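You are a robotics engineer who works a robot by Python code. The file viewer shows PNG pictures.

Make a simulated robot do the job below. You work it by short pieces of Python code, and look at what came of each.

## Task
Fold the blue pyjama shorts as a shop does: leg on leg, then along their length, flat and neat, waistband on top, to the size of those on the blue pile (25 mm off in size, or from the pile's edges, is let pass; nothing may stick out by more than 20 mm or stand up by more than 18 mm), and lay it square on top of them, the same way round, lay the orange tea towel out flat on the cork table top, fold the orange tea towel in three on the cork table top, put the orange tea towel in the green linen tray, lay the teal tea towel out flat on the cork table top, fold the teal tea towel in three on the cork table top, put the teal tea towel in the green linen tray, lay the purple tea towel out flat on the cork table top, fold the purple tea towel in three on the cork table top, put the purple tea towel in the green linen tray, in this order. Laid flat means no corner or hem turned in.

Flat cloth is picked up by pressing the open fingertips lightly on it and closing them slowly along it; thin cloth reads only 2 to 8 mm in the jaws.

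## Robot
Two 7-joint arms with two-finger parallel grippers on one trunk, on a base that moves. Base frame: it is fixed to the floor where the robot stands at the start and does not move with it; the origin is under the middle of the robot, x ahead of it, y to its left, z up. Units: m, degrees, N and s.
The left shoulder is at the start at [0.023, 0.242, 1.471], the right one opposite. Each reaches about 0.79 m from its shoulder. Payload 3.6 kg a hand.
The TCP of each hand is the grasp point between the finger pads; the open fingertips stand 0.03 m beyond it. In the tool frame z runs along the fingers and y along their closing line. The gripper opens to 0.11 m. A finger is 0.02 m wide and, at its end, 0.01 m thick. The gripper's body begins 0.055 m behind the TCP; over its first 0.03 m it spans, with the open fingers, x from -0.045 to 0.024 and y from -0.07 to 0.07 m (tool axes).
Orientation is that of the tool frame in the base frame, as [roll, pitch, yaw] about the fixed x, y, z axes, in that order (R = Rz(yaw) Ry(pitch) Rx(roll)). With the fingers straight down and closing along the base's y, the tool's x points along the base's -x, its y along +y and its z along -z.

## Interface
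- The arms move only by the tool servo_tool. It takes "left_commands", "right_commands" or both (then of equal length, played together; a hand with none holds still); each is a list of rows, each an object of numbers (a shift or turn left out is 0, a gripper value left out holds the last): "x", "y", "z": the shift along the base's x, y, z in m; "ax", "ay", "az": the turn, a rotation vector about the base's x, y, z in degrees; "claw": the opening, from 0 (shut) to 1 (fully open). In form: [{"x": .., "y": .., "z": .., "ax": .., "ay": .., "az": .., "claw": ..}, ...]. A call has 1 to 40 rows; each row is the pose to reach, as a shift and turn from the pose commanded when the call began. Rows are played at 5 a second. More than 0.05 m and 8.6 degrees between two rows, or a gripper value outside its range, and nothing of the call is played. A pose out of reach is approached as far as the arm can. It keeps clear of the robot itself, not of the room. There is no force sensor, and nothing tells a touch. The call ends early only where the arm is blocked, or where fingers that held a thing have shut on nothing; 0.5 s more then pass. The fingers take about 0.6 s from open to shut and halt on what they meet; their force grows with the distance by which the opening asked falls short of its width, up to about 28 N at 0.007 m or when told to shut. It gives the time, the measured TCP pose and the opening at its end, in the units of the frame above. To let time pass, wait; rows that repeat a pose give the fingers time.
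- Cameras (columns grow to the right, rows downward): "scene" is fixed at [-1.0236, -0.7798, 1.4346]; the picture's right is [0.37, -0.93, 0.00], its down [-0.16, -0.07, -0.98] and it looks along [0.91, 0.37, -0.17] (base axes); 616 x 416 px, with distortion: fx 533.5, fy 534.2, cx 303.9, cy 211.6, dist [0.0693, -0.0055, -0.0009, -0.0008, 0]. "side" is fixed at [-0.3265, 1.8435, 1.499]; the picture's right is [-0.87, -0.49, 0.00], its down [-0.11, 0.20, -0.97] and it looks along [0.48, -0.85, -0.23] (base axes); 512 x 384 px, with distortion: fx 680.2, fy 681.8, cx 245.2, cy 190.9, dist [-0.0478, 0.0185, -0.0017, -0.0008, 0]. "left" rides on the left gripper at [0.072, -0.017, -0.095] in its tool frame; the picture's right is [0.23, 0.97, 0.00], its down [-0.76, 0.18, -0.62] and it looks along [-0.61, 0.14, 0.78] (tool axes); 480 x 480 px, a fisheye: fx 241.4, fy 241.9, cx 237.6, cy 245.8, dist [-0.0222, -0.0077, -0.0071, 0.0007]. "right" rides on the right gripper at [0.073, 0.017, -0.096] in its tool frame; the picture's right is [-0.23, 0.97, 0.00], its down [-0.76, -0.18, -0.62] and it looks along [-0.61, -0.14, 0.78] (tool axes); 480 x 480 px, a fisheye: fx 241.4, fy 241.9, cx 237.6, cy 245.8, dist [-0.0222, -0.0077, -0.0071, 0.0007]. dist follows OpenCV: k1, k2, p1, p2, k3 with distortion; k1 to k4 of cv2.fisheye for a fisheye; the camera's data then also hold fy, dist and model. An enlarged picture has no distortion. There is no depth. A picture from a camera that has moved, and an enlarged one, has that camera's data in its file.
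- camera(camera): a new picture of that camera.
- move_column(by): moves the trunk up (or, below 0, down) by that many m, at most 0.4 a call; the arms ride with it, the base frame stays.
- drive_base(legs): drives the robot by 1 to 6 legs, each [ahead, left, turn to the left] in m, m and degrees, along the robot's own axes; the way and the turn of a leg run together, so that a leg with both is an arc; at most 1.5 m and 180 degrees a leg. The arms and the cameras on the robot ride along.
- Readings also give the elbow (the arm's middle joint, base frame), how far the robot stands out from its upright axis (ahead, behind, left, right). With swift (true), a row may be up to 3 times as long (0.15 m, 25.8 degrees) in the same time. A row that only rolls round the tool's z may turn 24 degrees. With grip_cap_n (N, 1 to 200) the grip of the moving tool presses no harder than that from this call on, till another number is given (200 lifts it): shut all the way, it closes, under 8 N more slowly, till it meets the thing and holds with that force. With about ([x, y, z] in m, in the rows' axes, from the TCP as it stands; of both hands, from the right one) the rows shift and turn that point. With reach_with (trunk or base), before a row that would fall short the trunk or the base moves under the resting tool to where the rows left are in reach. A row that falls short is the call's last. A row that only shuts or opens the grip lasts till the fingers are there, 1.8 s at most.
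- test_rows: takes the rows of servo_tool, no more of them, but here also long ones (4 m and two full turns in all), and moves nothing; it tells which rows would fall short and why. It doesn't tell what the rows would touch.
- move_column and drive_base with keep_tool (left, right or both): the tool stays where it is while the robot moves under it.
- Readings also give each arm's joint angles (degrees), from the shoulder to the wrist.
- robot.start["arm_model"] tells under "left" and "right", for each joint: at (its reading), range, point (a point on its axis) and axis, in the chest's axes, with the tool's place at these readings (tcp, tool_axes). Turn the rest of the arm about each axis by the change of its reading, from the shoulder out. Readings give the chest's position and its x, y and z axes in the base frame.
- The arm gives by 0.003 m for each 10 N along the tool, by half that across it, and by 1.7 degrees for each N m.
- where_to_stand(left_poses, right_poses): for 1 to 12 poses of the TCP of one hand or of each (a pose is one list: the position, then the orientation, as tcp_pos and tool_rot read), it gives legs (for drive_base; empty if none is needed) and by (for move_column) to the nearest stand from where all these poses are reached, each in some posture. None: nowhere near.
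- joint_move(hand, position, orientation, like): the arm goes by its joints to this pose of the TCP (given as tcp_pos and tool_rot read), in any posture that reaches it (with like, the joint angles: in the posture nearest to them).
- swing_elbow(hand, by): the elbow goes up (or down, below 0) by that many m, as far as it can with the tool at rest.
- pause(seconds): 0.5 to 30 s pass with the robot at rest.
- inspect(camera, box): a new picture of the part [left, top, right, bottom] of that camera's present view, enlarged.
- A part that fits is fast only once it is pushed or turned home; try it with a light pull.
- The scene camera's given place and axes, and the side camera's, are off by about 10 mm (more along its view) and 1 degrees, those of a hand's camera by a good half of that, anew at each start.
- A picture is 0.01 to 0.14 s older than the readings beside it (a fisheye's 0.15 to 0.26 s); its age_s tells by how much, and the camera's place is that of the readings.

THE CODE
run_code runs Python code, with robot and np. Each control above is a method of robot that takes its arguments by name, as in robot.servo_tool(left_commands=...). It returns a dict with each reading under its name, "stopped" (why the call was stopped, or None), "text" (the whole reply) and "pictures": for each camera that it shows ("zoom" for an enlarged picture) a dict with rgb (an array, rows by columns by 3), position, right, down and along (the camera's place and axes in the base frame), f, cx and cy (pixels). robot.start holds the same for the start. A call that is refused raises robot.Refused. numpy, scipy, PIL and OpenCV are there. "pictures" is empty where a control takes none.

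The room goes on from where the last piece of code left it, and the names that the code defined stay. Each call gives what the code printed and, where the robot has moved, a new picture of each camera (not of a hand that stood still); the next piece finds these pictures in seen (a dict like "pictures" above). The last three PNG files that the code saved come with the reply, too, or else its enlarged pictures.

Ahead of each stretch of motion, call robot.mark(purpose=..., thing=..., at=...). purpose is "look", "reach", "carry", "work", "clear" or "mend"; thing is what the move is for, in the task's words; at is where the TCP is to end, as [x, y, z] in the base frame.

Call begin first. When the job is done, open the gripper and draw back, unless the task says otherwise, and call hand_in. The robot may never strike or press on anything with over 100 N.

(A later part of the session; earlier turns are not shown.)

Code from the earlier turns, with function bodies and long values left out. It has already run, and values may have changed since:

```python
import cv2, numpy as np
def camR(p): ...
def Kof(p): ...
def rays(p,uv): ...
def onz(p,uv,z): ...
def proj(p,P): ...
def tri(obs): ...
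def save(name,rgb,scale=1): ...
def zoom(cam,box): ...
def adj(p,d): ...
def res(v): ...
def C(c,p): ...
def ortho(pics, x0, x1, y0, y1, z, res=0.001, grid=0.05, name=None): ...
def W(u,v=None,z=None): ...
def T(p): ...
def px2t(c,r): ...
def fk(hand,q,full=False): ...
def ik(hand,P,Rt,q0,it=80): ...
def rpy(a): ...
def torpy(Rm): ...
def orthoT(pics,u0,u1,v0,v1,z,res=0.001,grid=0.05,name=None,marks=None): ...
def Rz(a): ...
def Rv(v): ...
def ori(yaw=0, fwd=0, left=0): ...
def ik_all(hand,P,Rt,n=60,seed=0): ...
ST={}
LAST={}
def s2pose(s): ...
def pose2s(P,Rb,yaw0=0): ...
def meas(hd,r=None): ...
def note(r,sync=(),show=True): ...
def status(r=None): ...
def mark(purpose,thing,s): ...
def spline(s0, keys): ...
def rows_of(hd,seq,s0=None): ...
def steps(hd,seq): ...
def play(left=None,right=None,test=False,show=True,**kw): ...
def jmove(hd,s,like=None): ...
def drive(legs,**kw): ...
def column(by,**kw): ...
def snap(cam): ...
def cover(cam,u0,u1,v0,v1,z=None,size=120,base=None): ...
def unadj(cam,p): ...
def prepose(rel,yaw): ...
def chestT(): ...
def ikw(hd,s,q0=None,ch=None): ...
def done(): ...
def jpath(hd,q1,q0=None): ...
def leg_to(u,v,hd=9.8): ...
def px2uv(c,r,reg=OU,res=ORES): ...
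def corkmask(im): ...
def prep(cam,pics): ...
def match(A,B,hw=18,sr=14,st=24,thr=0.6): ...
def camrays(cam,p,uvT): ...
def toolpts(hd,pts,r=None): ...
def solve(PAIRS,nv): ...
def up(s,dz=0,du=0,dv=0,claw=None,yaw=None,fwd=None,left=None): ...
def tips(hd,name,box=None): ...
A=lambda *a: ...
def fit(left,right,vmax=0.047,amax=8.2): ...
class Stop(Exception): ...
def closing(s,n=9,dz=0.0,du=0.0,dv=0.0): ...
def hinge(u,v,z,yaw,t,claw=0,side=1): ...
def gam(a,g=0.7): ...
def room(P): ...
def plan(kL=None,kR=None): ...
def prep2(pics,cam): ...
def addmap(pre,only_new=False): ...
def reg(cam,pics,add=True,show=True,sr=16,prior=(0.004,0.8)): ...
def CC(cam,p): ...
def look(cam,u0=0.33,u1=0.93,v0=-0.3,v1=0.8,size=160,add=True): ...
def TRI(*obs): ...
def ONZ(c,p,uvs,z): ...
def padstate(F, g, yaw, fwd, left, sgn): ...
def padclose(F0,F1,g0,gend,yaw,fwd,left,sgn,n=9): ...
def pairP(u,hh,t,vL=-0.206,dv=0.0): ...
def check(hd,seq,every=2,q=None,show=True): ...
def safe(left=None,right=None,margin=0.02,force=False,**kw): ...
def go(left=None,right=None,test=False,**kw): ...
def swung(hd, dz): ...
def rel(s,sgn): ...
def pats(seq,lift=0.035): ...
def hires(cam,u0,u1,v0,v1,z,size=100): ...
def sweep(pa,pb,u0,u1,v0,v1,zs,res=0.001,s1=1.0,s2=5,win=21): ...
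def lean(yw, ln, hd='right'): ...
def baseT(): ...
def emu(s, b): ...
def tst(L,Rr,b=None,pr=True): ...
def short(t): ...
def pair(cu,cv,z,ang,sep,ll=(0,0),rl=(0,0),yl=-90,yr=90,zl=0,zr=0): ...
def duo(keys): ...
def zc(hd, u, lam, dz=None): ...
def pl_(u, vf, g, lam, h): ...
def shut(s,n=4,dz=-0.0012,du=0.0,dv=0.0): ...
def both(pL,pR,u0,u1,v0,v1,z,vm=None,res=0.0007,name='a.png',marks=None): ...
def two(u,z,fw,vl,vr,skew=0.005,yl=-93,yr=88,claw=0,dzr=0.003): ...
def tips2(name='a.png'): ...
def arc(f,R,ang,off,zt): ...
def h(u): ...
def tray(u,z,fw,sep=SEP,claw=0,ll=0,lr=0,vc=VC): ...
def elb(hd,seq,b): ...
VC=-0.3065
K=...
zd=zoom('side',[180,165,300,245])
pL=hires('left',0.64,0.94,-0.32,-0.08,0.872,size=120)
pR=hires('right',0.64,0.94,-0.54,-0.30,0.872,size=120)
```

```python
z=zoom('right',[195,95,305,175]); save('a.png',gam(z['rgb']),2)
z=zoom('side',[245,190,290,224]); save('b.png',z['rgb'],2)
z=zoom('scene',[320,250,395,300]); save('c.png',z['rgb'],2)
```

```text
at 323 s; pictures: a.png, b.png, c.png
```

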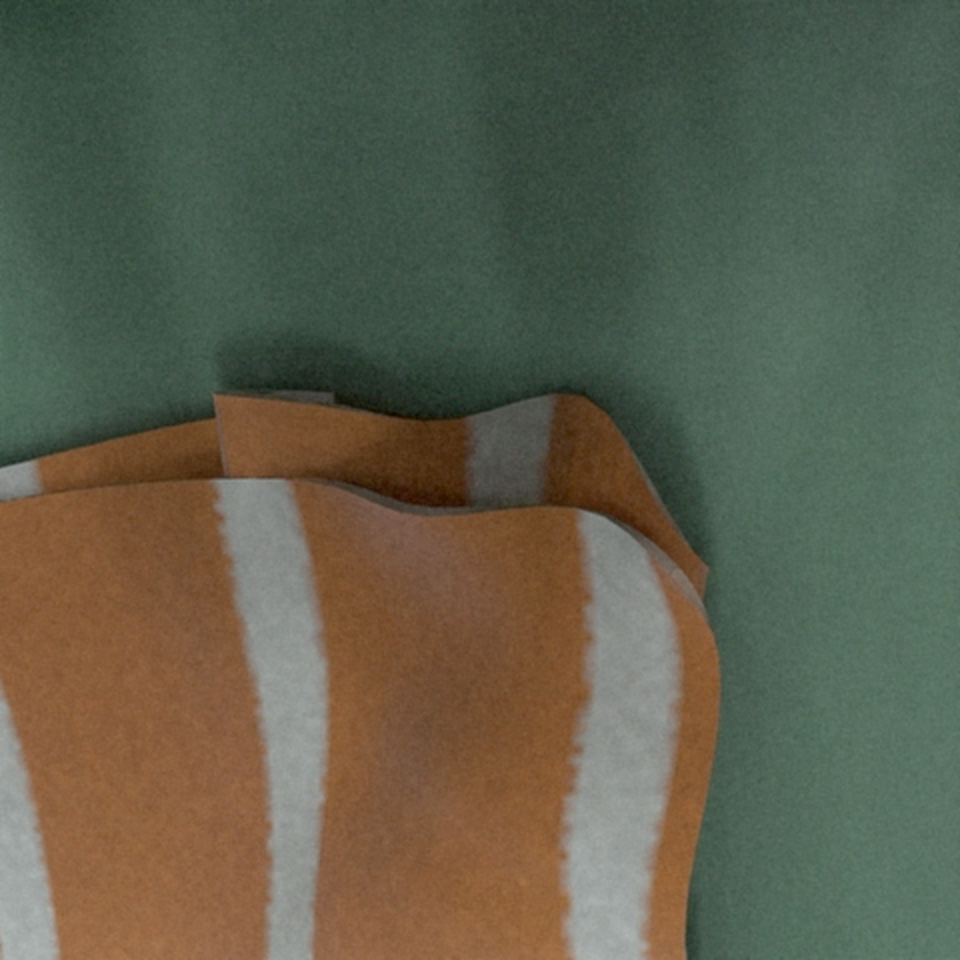

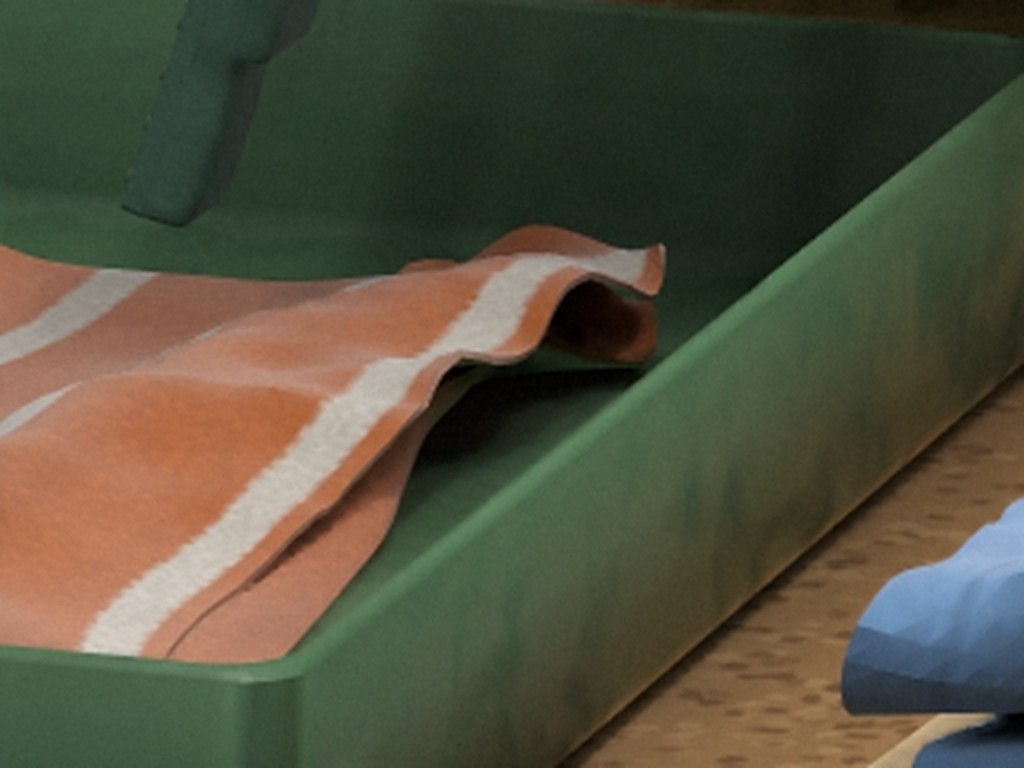

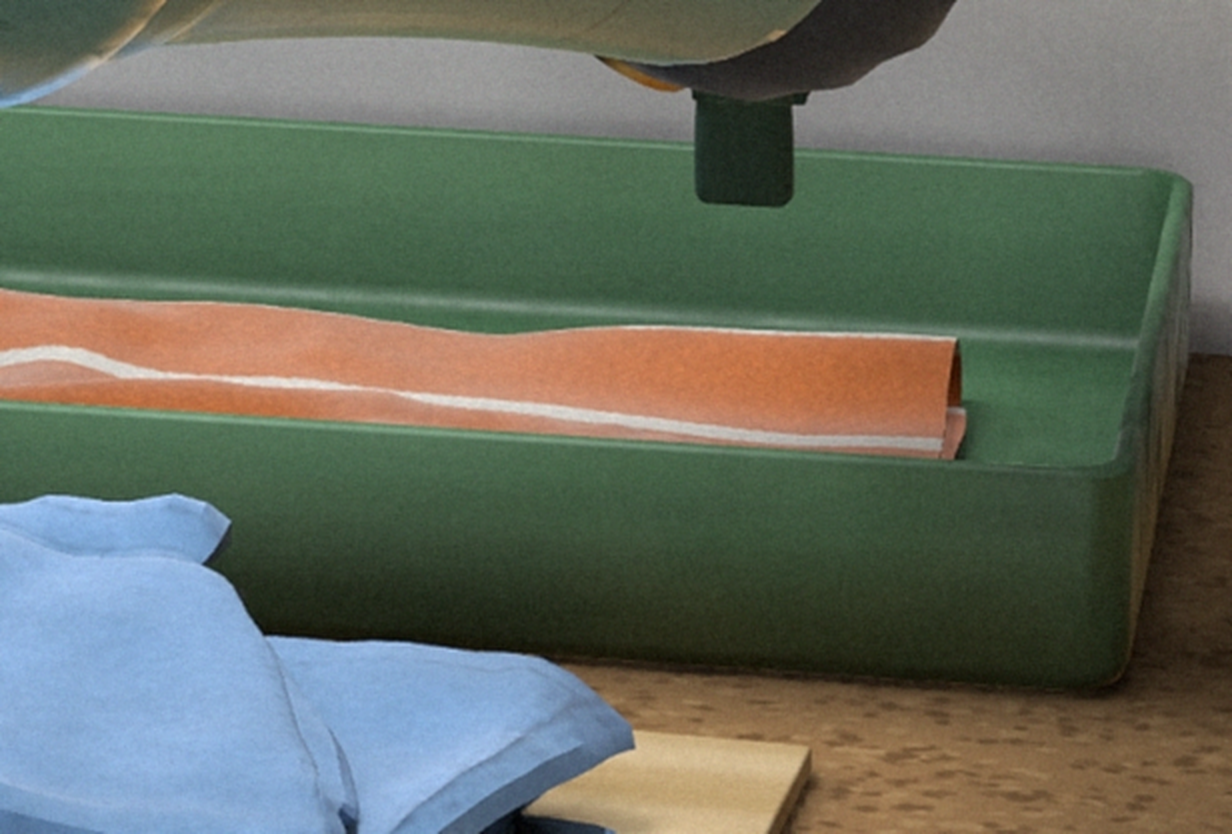

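```python
z1=zoom('side',[85,290,215,375]); save('a.png',z1['rgb'],2)
z2=zoom('scene',[25,235,135,305]); save('b.png',z2['rgb'],2)
ps=CC('scene',robot.camera(camera='scene')['pictures']['scene'])
for px in ((3,340),(20,340),(90,340),(104,340),(385,380),(400,380)):
    P0=T(onz(ps,[px],1.0))[0]; P1=T(onz(ps,[px],0.5))[0]
    print(px,[np.round(P0+(P1-P0)*(uu-P0[0])/(P1[0]-P0[0]),3).tolist() for uu in (0.33,0.38,0.88)])
print(LAST['stands out'],robot.start['stands out'])
z3=zoom('side',[340,250,512,384]); save('c.png',z3['rgb'],2)
```

```text
(3, 340) [[0.33, 0.734, 0.709], [0.38, 0.779, 0.684], [0.88, 1.234, 0.435]]
(20, 340) [[0.33, 0.671, 0.714], [0.38, 0.714, 0.689], [0.88, 1.147, 0.442]]
(90, 340) [[0.33, 0.418, 0.735], [0.38, 0.452, 0.711], [0.88, 0.799, 0.471]]
(104, 340) [[0.33, 0.368, 0.739], [0.38, 0.401, 0.715], [0.88, 0.731, 0.476]]
(385, 380) [[0.33, -0.527, 0.7], [0.38, -0.524, 0.674], [0.88, -0.499, 0.422]]
(400, 380) [[0.33, -0.569, 0.705], [0.38, -0.568, 0.68], [0.88, -0.558, 0.429]]
[0.74, 0.32, 0.3, 0.41] [0.49, 0.28, 0.3, 0.55]
at 323 s; pictures: a.png, b.png, c.png
```

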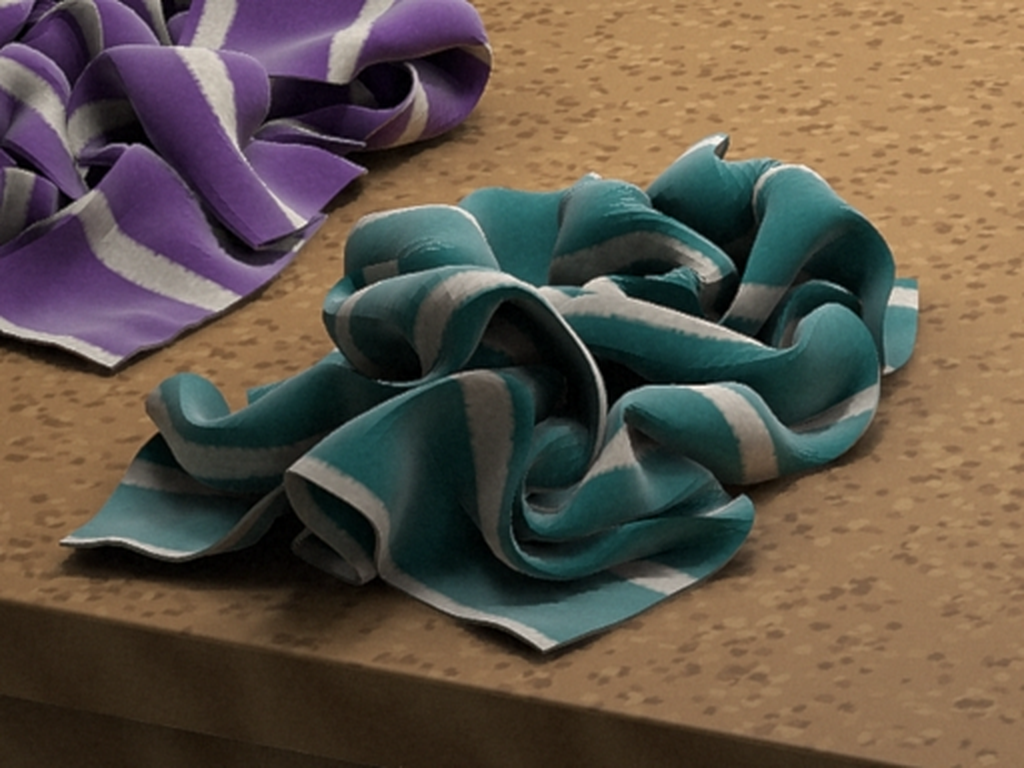

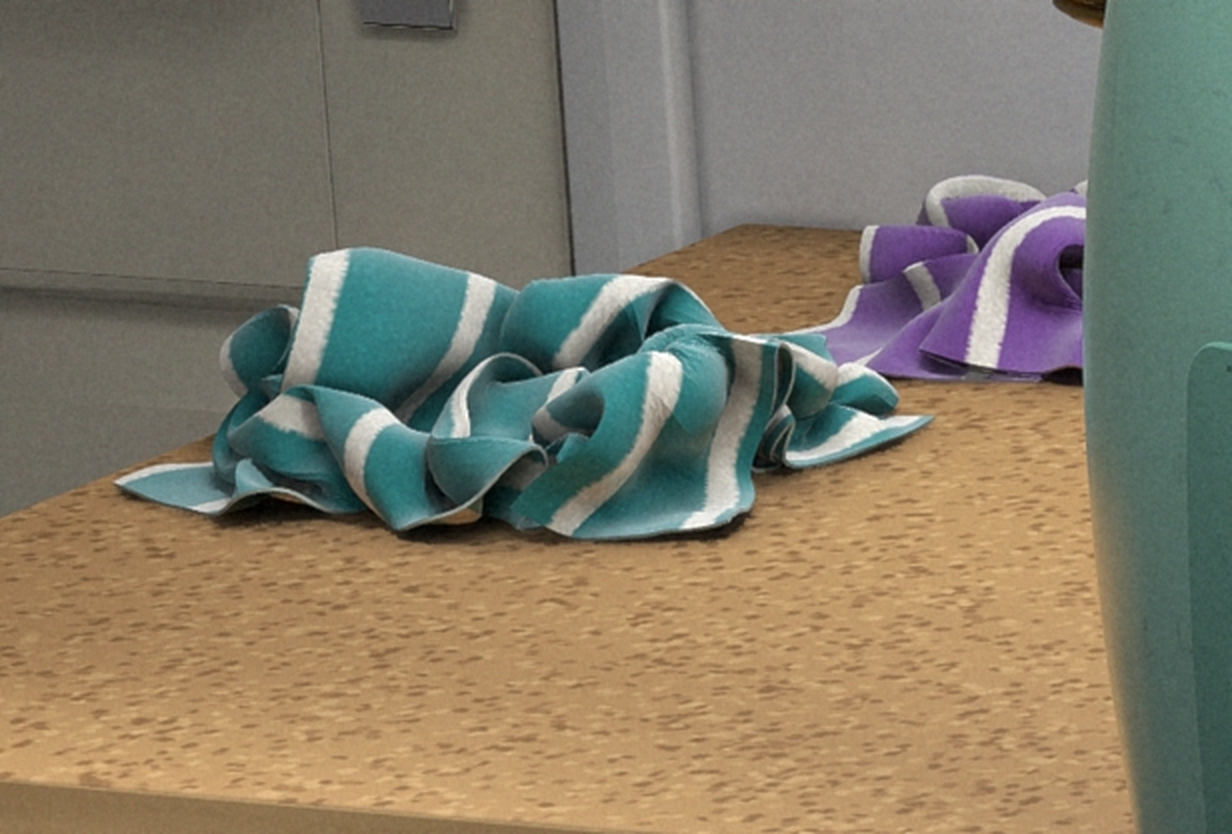

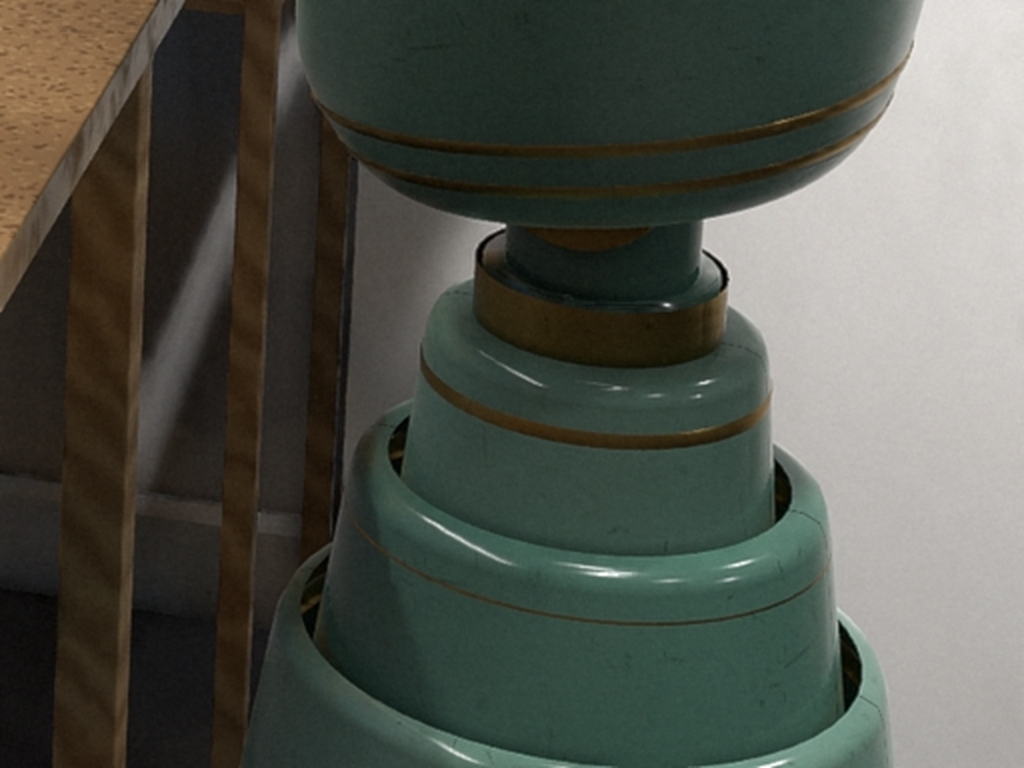

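```python
print(TRI(('side',z1,(547,652)),('scene',z2,(115,485))),TRI(('side',z1,(917,280)),('scene',z2,(750,510))))
def leg_exact(u,v,hd):
    # leg for an arc that ends at the given stand (way and turn run together)
    a,l,t=leg_to(u,v,hd=9.8+hd); th=np.radians(t)
    if abs(th)<1e-3: return [a,l,t]
    V=np.array([[np.sin(th),-(1-np.cos(th))],[1-np.cos(th),np.sin(th)]])/th
    x=np.linalg.solve(V,[a,l]); return [float(x[0]),float(x[1]),t]
hl=A(0.55,0.765,0.965,-90,0,0,0.36); hr=A(0.55,0.59,0.965,90,0,0,0.36)
print(baseT(),leg_exact(0.045,0.52,0),leg_to(0.045,0.52))
print(short(tst([hl,up(hl,-0.1)],[hr,up(hr,-0.1)],(0.045,0.52,0),False)))
```

```text
(array([0.5746, 0.7973, 0.8517]), array([0.0006, 0.0006])) (array([0.5758, 0.5653, 0.8563]), array([0.0019, 0.0019]))
[ 0.08   -0.0615 -9.9   ] [-0.08514915671214918, 0.5770428436348477, 9.9] [-0.13445510688988194, 0.5668377297049058, 9.9]
OK
at 323 s; pictures: scene, side
```

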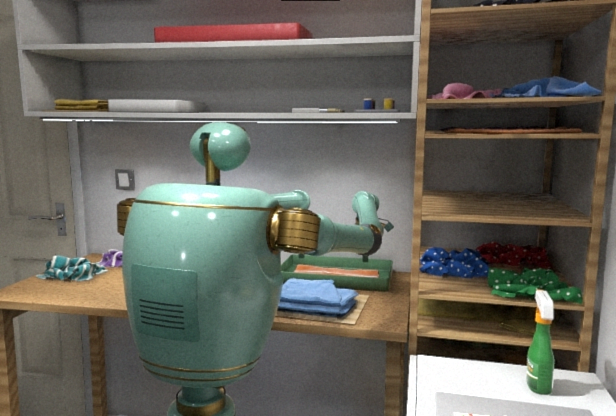

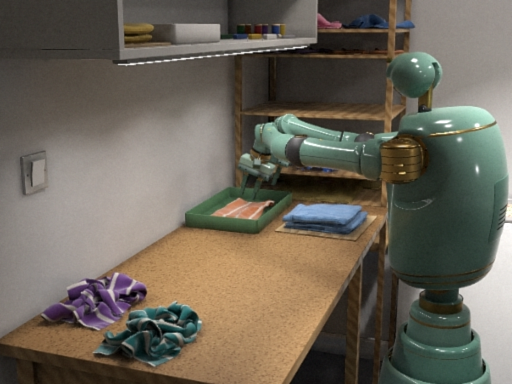

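```python
mark('reach','teal tea towel',hl)
r=drive([leg_exact(0.045,0.52,0)])
r=go([(9,hl)],[(9,hr)])
pL=look('left',0.34,0.75,0.62,0.86,size=120); pR=look('right',0.34,0.75,0.3,0.66,size=120)
orthoT(pL,0.50,0.68,0.68,0.86,0.863,res=0.00025,grid=0.02,name='a.png'); orthoT(pR,0.50,0.68,0.50,0.68,0.863,res=0.00025,grid=0.02,name='b.png')
```

```text
left tip [0.7136 0.5048 0.9601] ang [-80.1  18.4   3.4] gap 0.0314 err [0. 0. 0.] q [ 96  -8 -86  39  99 -97  -2] elb [0.43 0.69 1.17]
right tip [0.7532 0.2698 0.9644] ang [99.7 18.8  3.3] gap 0.0314 err [0. 0. 0.] q [  81   22  -48   54   85 -106  -46] elb [0.41 0.18 1.11]
t 326.8 chest [0.104 0.518 1.181] base [-0.0396, 0.5208, 9.6]
every row is in reach
left rows 11 max step [0.036 2.494]
right rows 11 max step [0.044 2.526]
left tip [0.5501 0.7651 0.965 ] ang [-90.    0.2   0.2] gap 0.0404 err [0.0001 0.0001 0.    ] q [  96   49  -84  102  126 -115    0] elb [0.35 0.97 1.17]
right tip [0.5498 0.5894 0.9649] ang [89.9  0.3 -0.1] gap 0.0404 err [-0.0002 -0.0006 -0.0001] q [  88   -6  -72   68  119 -130   27] elb [0.42 0.33 1.13]
t 329.5 chest [0.104 0.517 1.18 ] base [-0.0396, 0.5208, 9.6]
left reg n 62 med 0.09 mm; rot [-0.3   0.06 -0.06] true-told tip mm [-5.  -2.4  2.8]
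right reg n 154 med 0.07 mm; rot [0.14 0.08 0.31] true-told tip mm [-6.7  0.8 -1.7]
at 330 s; pictures: scene, right, left, side, a.png, b.png
```

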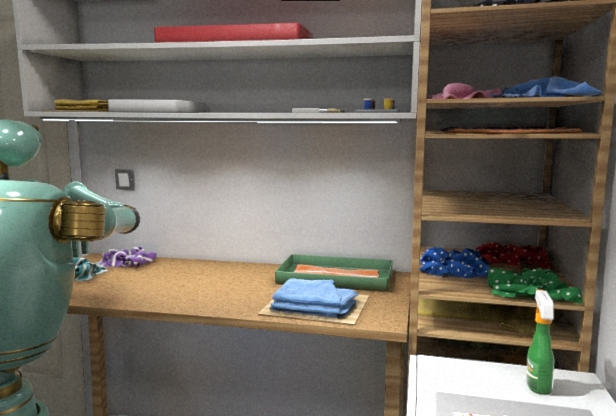

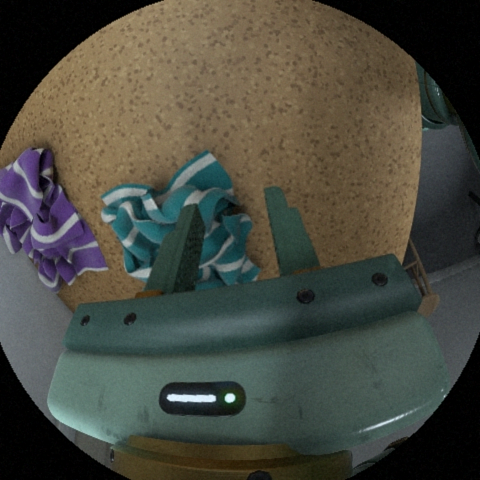

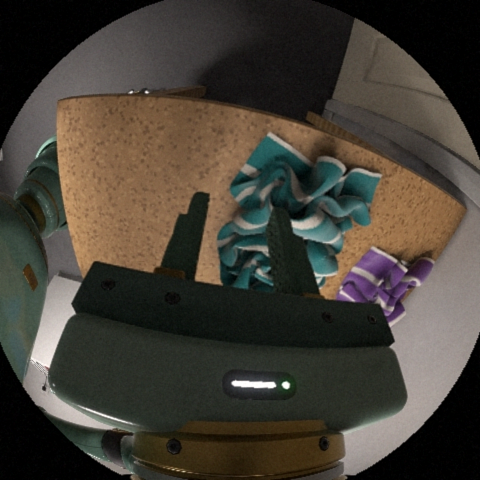

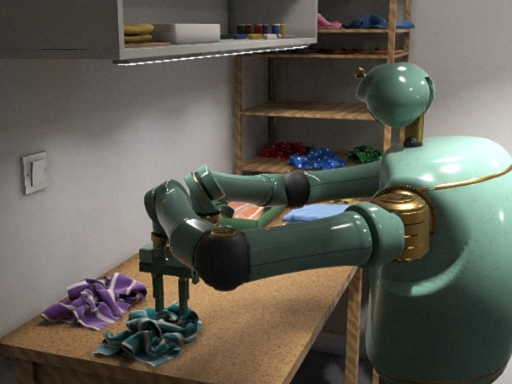

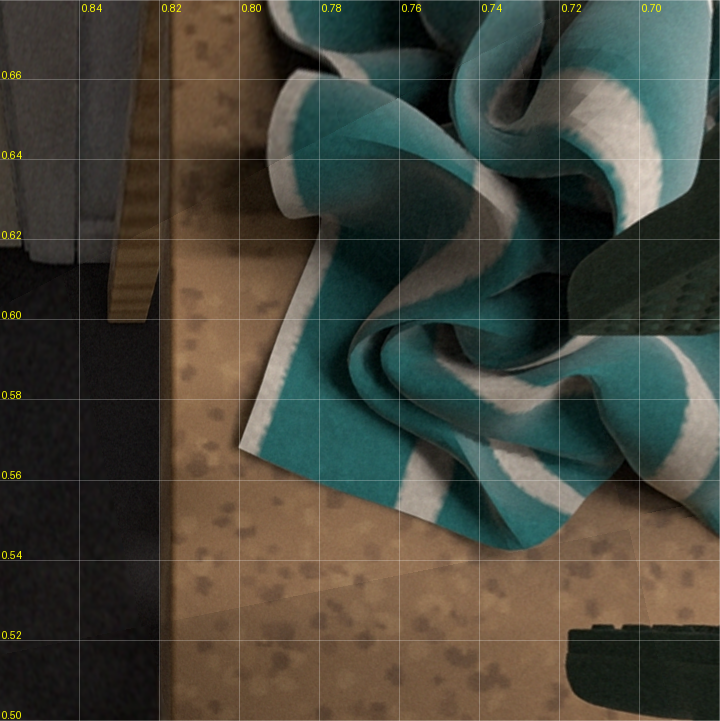

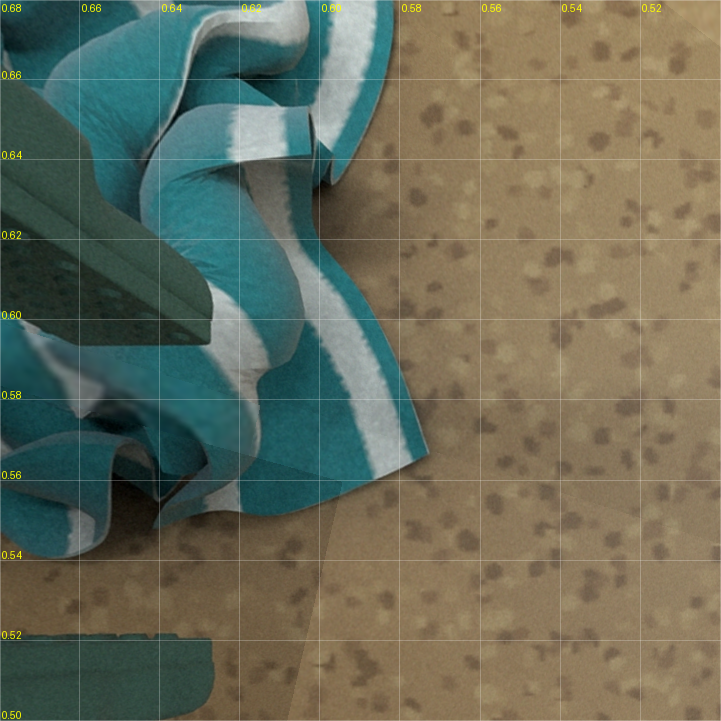

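```python
def ln_(yw,f,hd):  # lean of f degrees along the closing axis (positive: fingertips toward the far side)
    a=np.radians((yw-90) if hd=='right' else (yw+90)); return f*np.cos(a),f*np.sin(a)
gl=A(0.5824,0.7934,0.859,-111,*ln_(-111,1.2,'left'),0.31); gr=A(0.5827,0.5817,0.8635,114,*ln_(114,1.0,'right'),0.31)
mark('reach','teal tea towel',gl)
r=go([(6,up(gl,0.04,0.003,0.012)),(3,up(gl,0.012,0.001,0.005)),(3,gl)],[(6,up(gr,0.045,0.006,-0.022)),(3,up(gr,0.012,0.004,-0.012)),(3,gr)])
tips2()
```

```text
every row is in reach
left rows 12 max step [0.017 4.658]
right rows 12 max step [0.015 5.319]
left tip [0.5823 0.7938 0.8607] ang [-110.9    1.4   -0.2] gap 0.0342 err [-0.0001  0.0004  0.0017] q [  78   47  -78   90  108 -104  -36] elb [0.35 0.97 1.1 ]
right tip [0.5832 0.5814 0.8652] ang [114.    1.3   0.6] gap 0.0344 err [ 0.0005 -0.0003  0.0017] q [  74   -9  -65   56   94 -120  -16] elb [0.4  0.35 1.06]
t 332.4 chest [0.103 0.517 1.18 ] base [-0.0396, 0.5208, 9.6]
at 332 s; pictures: scene, right, left, side, a.png
```

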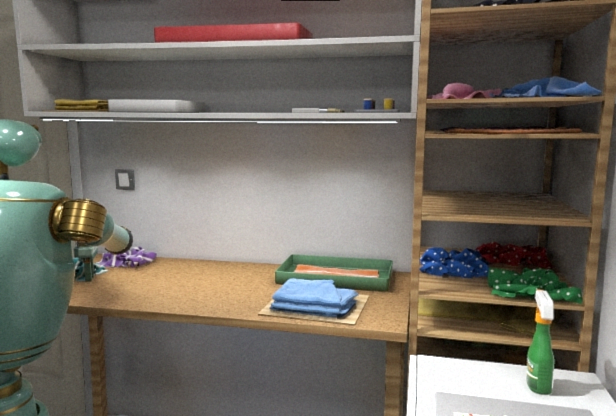

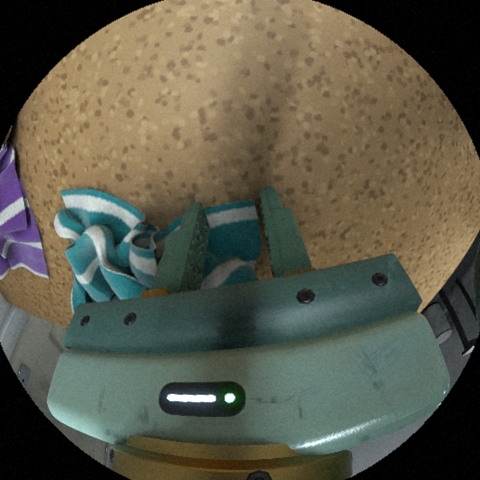

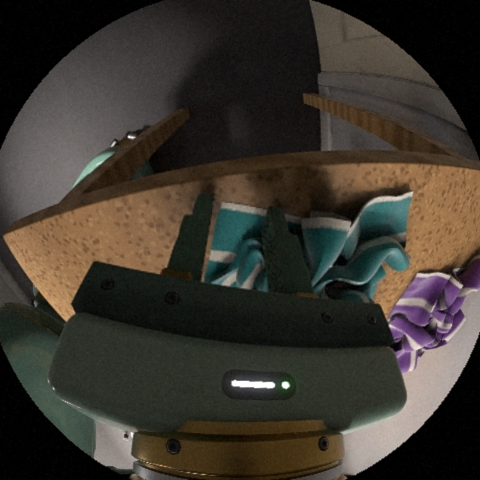

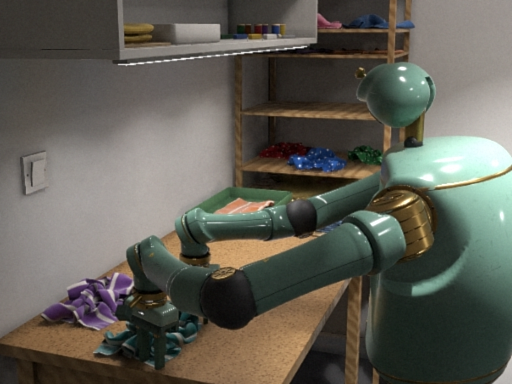

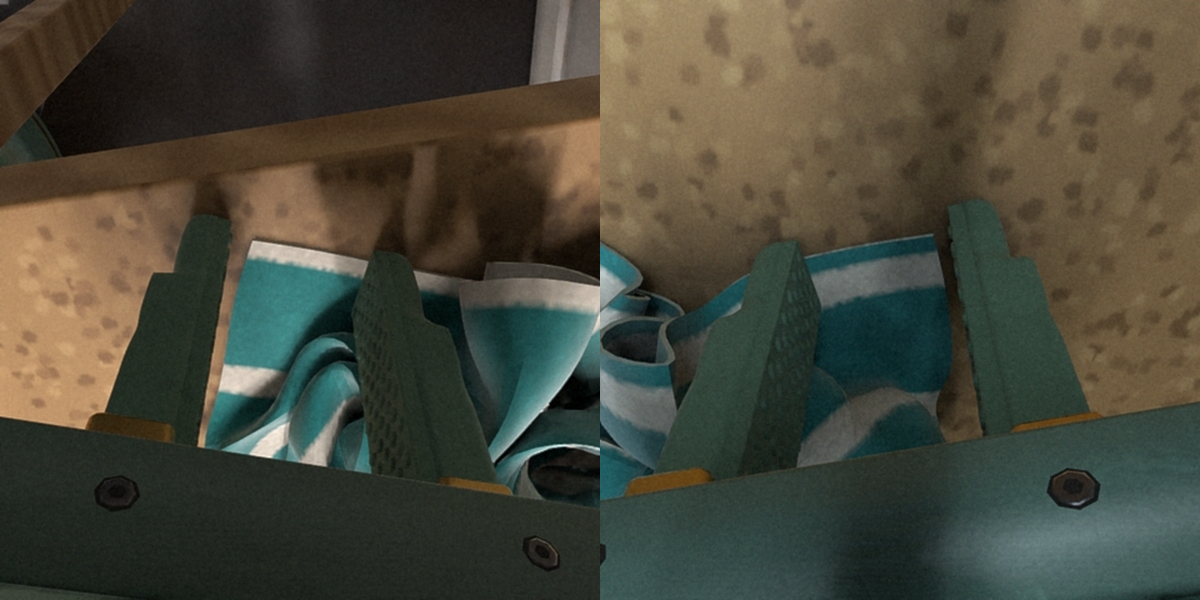

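```python
r=safe(shut(ST['left'],3,dz=-0.0006,du=-0.002,dv=0.003),shut(ST['right'],3,dz=-0.0006,du=-0.002,dv=-0.004))
tips2()
```

```text
every row is in reach
left rows 5 max step [0.001 0.   ]
right rows 5 max step [0.001 0.   ]
left tip [0.581  0.7953 0.8611] ang [-110.9    1.7   -0.4] gap 0.0024 err [ 0.0006 -0.0011  0.0027] q [  78   48  -78   91  108 -104  -36] elb [0.34 0.97 1.1 ]
right tip [0.5801 0.5785 0.8654] ang [114.    1.2   0.5] gap 0.0028 err [-0.0006  0.0008  0.0025] q [  74   -8  -65   58   94 -120  -15] elb [0.4  0.35 1.06]
t 338.4 chest [0.103 0.517 1.18 ] base [-0.0396, 0.5208, 9.6]
at 338 s; pictures: scene, right, left, side, a.png
```

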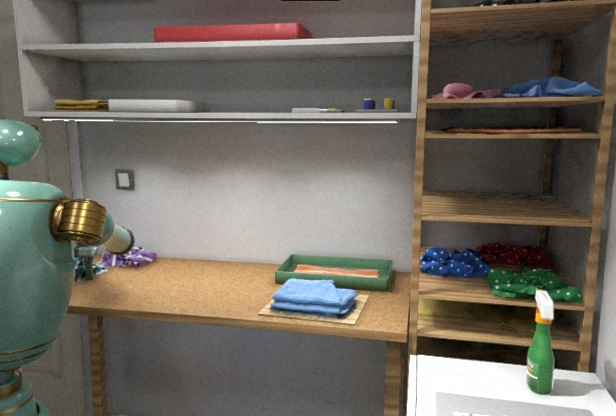

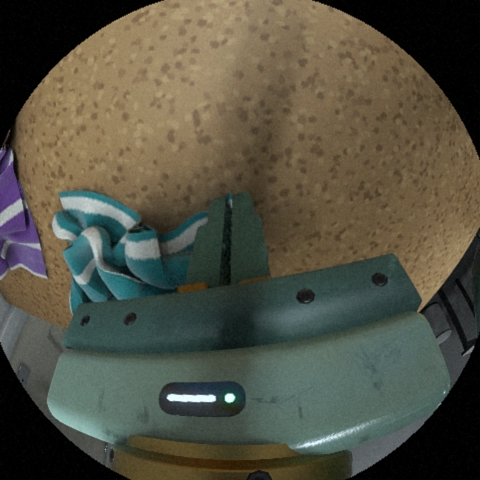

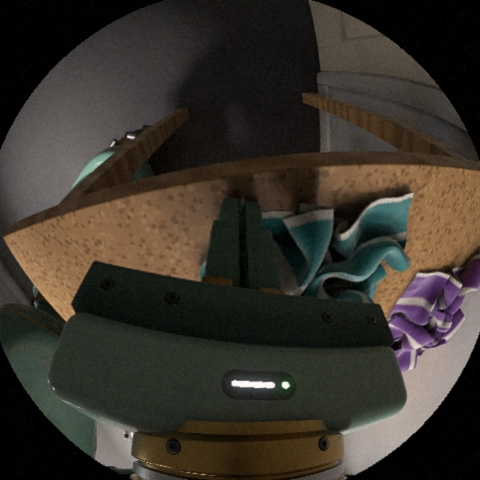

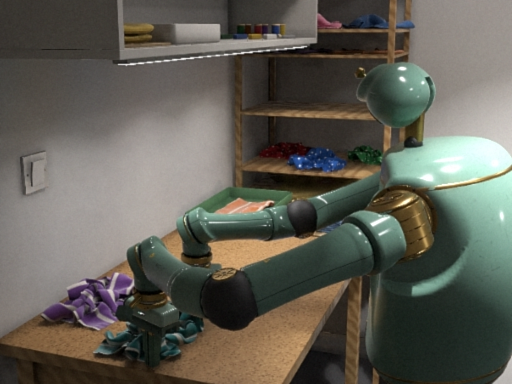

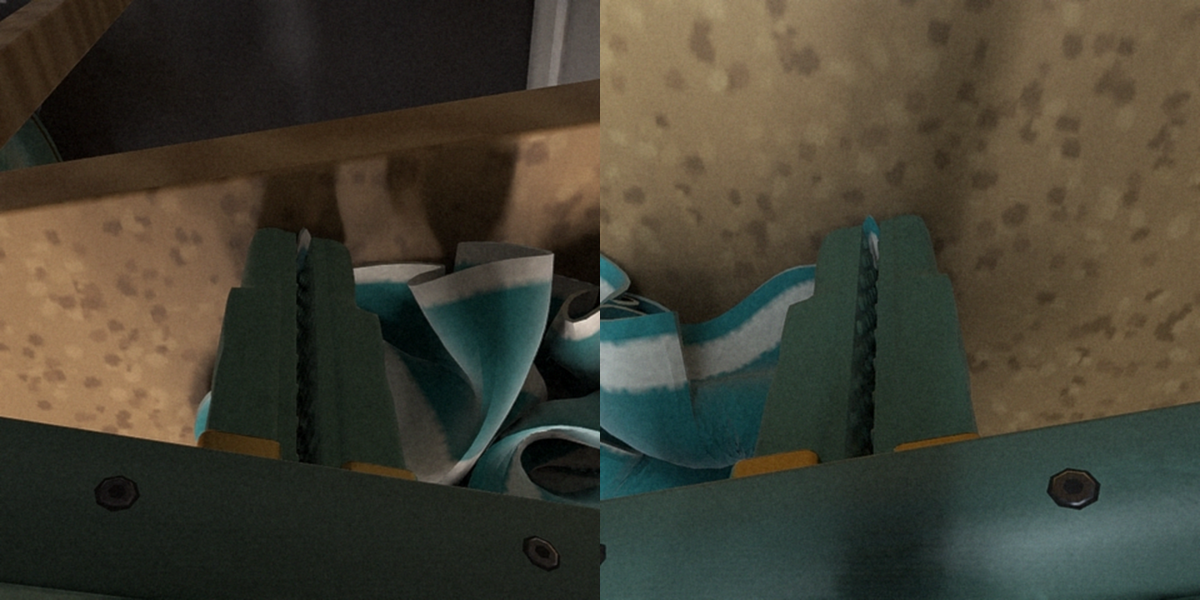

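```python
K1=[(4,(A(0.565,0.785,0.92,-105,2,0,0),A(0.562,0.525,0.925,108,2,0,0))),
    (6,(A(0.545,0.755,1.06,-95,12,0,0),A(0.54,0.38,1.06,97,12,0,0))),
    (5,pair(0.54,0.50,1.19,0,0.44,(28,0),(28,0)))]
_=go(*duo(K1),test=True)
B2=(0.045,0.31,0)
def laykeys(S,un,vb):
    cu=un+S/2
    return [(6,pair(0.56,vb+0.01,1.19,32,S,(20,-18),(32,16))),
            (6,pair(cu-0.005,vb+0.05,1.17,66,S,(-3,-40),(44,32))),
            (4,pair(cu,vb+0.04,1.14,86,S,(-8,-40),(52,30))),
            (5,pair(cu,vb-0.06,1.04,90,S,(-10,-22),(52,18))),
            (4,pair(cu,vb-0.085,0.945,90,S,(-10,-10),(48,12))),
            (4,pair(cu,vb-0.115,0.878,90,S,(-10,0),(48,0)))]
KK=laykeys(0.48,0.352,B2[1])
pre=[K1[-1][1]]
Ls=[k[1][0] for k in K1]+[emu(k[1][0],B2) for k in KK]; Rs=[k[1][1] for k in K1]+[emu(k[1][1],B2) for k in KK]
tst(Ls,Rs)
```

```text
left rows 15 max step [0.032 4.084]
right rows 15 max step [0.04 4.24]
every row is in reach
every row is in reach
at 338 s; pictures: scene, side
```

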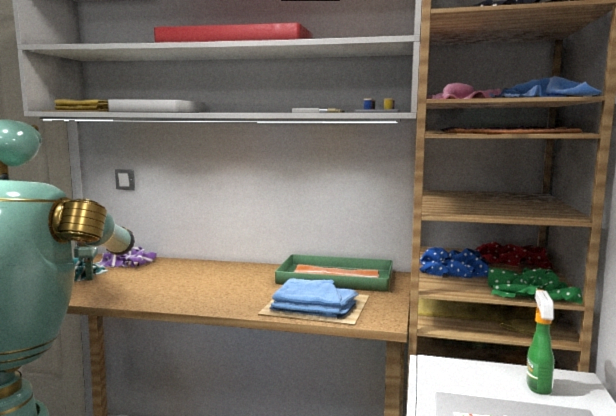

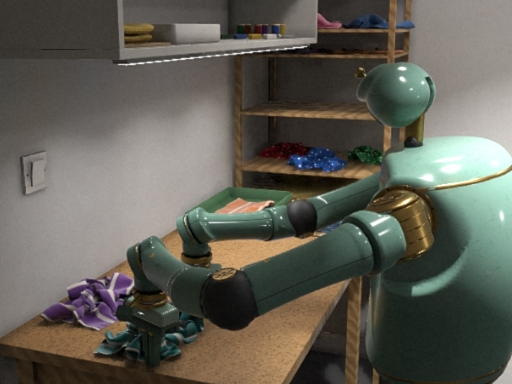

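```python
K1[-1]=(5,pair(0.54,0.50,1.19,0,0.42,(28,0),(28,0)))
mark('work','teal tea towel',K1[-1][1][0])
r=go(*duo(K1))
zd=zoom('side',[120,150,320,350]); save('a.png',zd['rgb'],2)
zs=zoom('scene',[50,180,180,300]); save('b.png',zs['rgb'],2)
```

```text
every row is in reach
left rows 15 max step [0.033 4.084]
right rows 15 max step [0.038 4.24 ]
left tip [0.5398 0.7096 1.1904] ang [-89.9  27.9   0. ] gap 0.0022 err [-0.0002 -0.0004  0.0004] q [ 124   46  -79  114  134 -122   20] elb [0.34 0.96 1.28]
right tip [0.5401 0.2894 1.1902] ang [90.2 28.   0.2] gap 0.0026 err [ 0.0001 -0.0006  0.0002] q [ 110   48  -62  114  138 -139   25] elb [0.34 0.06 1.24]
t 341.9 chest [0.103 0.517 1.181] base [-0.0397, 0.5208, 9.6]
at 342 s; pictures: scene, right, left, side, a.png, b.png
```

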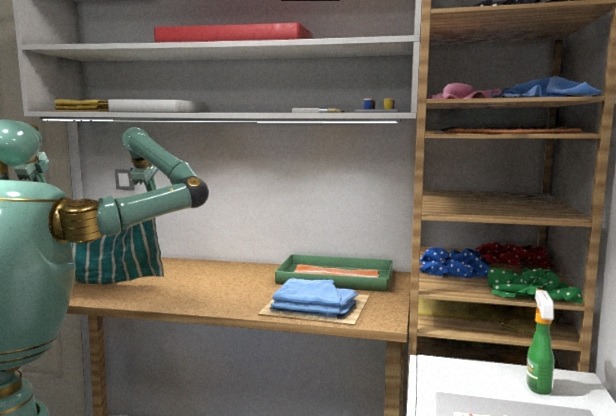

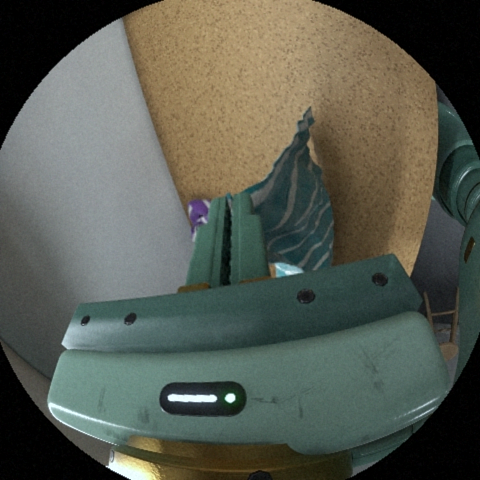

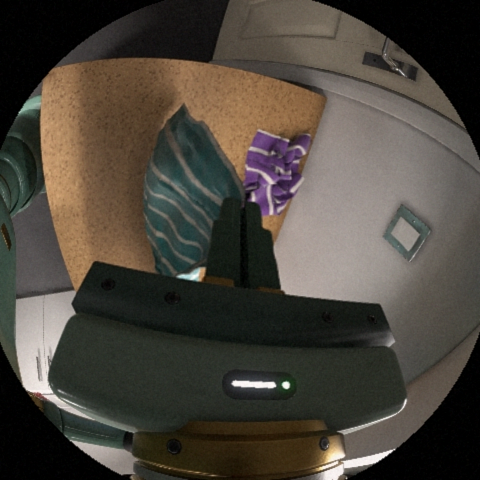

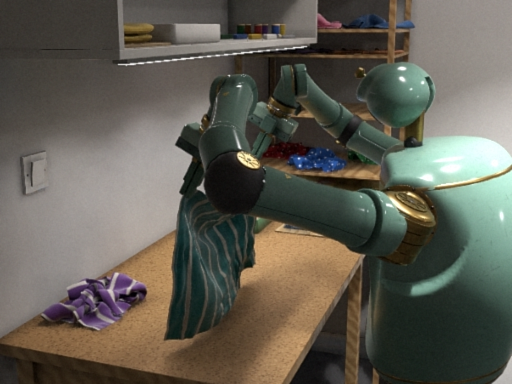

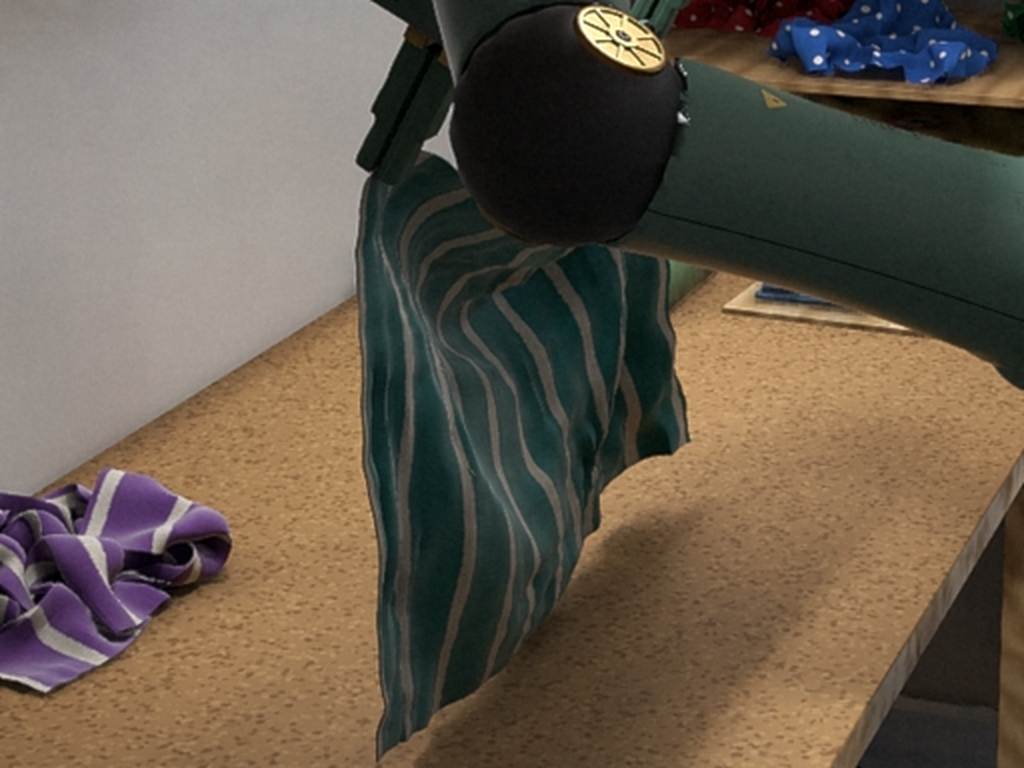

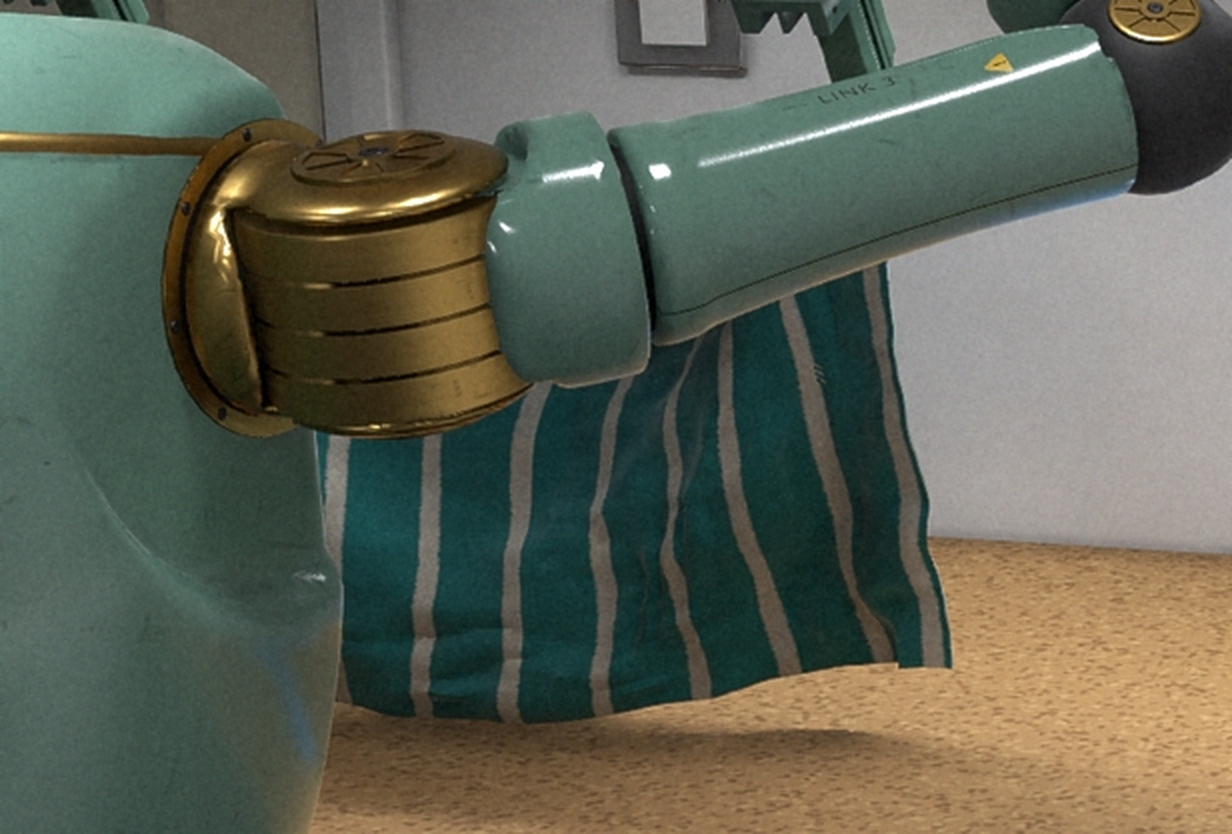

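```python
mark('work','teal tea towel',KK[2][1][0])
r=drive([leg_exact(*B2)])
vb=baseT()[1]; print(baseT())
KK=laykeys(0.478,0.352,vb); KK[0]=(6,pair(0.56,vb+0.01,1.19,32,0.46,(20,-18),(32,16)))
KK[1]=(6,pair(0.586,vb+0.05,1.18,66,0.475,(-3,-40),(46,32))); KK[2]=(4,pair(0.591,vb+0.055,1.165,87,0.478,(-8,-42),(54,32)))
r=go(*duo(KK[:3]))
zd=zoom('side',[120,150,360,340]); save('a.png',zd['rgb'],2)
```

```text
left tip [0.5347 0.5005 1.1902] ang [-90.   27.9  -0. ] gap 0.0022 err [0. 0. 0.] q [ 124   46  -79  114  134 -122   20] elb [0.33 0.75 1.28]
right tip [0.5351 0.0805 1.1896] ang [90.1 28.   0. ] gap 0.0026 err [0. 0. 0.] q [ 110   48  -62  114  138 -139   25] elb [ 0.34 -0.15  1.24]
t 344.6 chest [0.098 0.308 1.181] base [-0.0076, 0.3143, 9.5]
[ 0.046  0.311 -0.3  ]
right ik err 0.0001 {'arm-cab': (0.012, 6)}
every row is in reach
Traceback (most recent call last):
  File "code148", line 6, in <module>
    r=go(*duo(KK[:3]))
  File "code63", line 35, in go
    return safe(l,r,**kw)
  File "code63", line 25, in safe
    if not force and (not ok or 'every row' not in t['text']): raise Stop('not played')
                                                               ^^^^^^^^^^^^^^^^^^^^^^^^
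Stop: not played
at 345 s; pictures: scene, right, left, side
```

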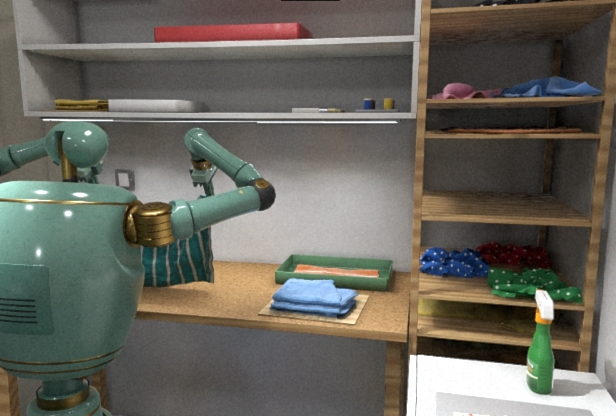

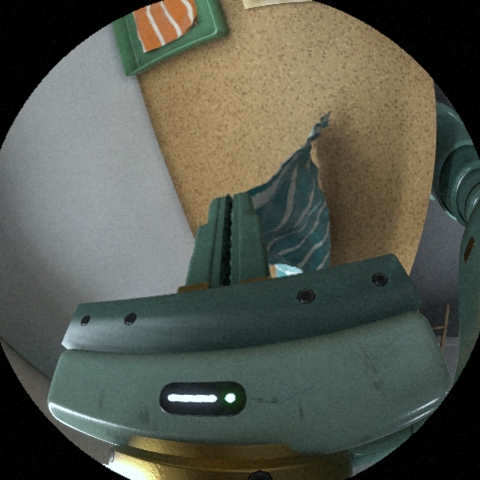

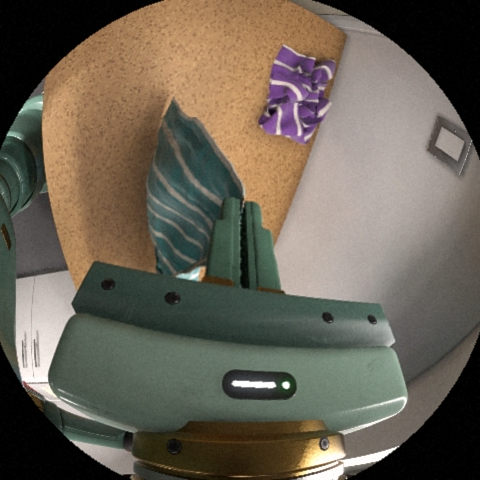

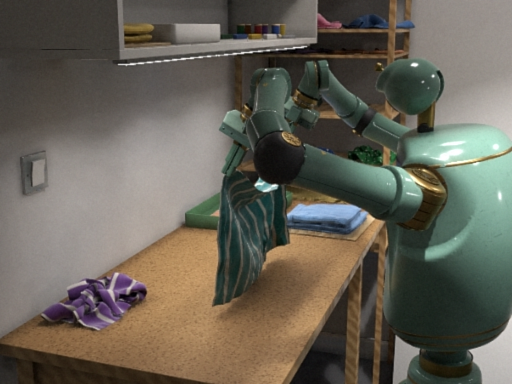

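```python
KK[0]=(6,pair(0.555,vb+0.01,1.188,30,0.46,(20,-18),(46,16)))
KK[1]=(6,pair(0.586,vb+0.05,1.188,66,0.475,(-3,-42),(55,30))); KK[2]=(4,pair(0.591,vb+0.055,1.185,88,0.478,(-8,-45),(58,30)))
r=go(*duo(KK[:3]))
zd=zoom('side',[120,150,360,340]); save('a.png',zd['rgb'],2)
```

```text
left ik err 0.0035 {}
every row is in reach
left rows 18 max step [0.026 7.56 ]
right rows 18 max step [0.03  6.975]
left tip [0.3528 0.3752 1.1845] ang [ -2.1  -8.2 -44.7] gap 0.0022 err [ 0.0006  0.0009 -0.0005] q [119  56 -78 130 156 -73  95] elb [0.3  0.79 1.25]
right tip [0.83   0.3581 1.1851] ang [178.2  57.9  30. ] gap 0.0026 err [0.0001 0.0004 0.0001] q [  94   -7  -43   43   53  -60 -124] elb [0.42 0.12 1.17]
t 349.8 chest [0.098 0.309 1.181] base [-0.0075, 0.3143, 9.5]
at 350 s; pictures: scene, right, left, side, a.png
```

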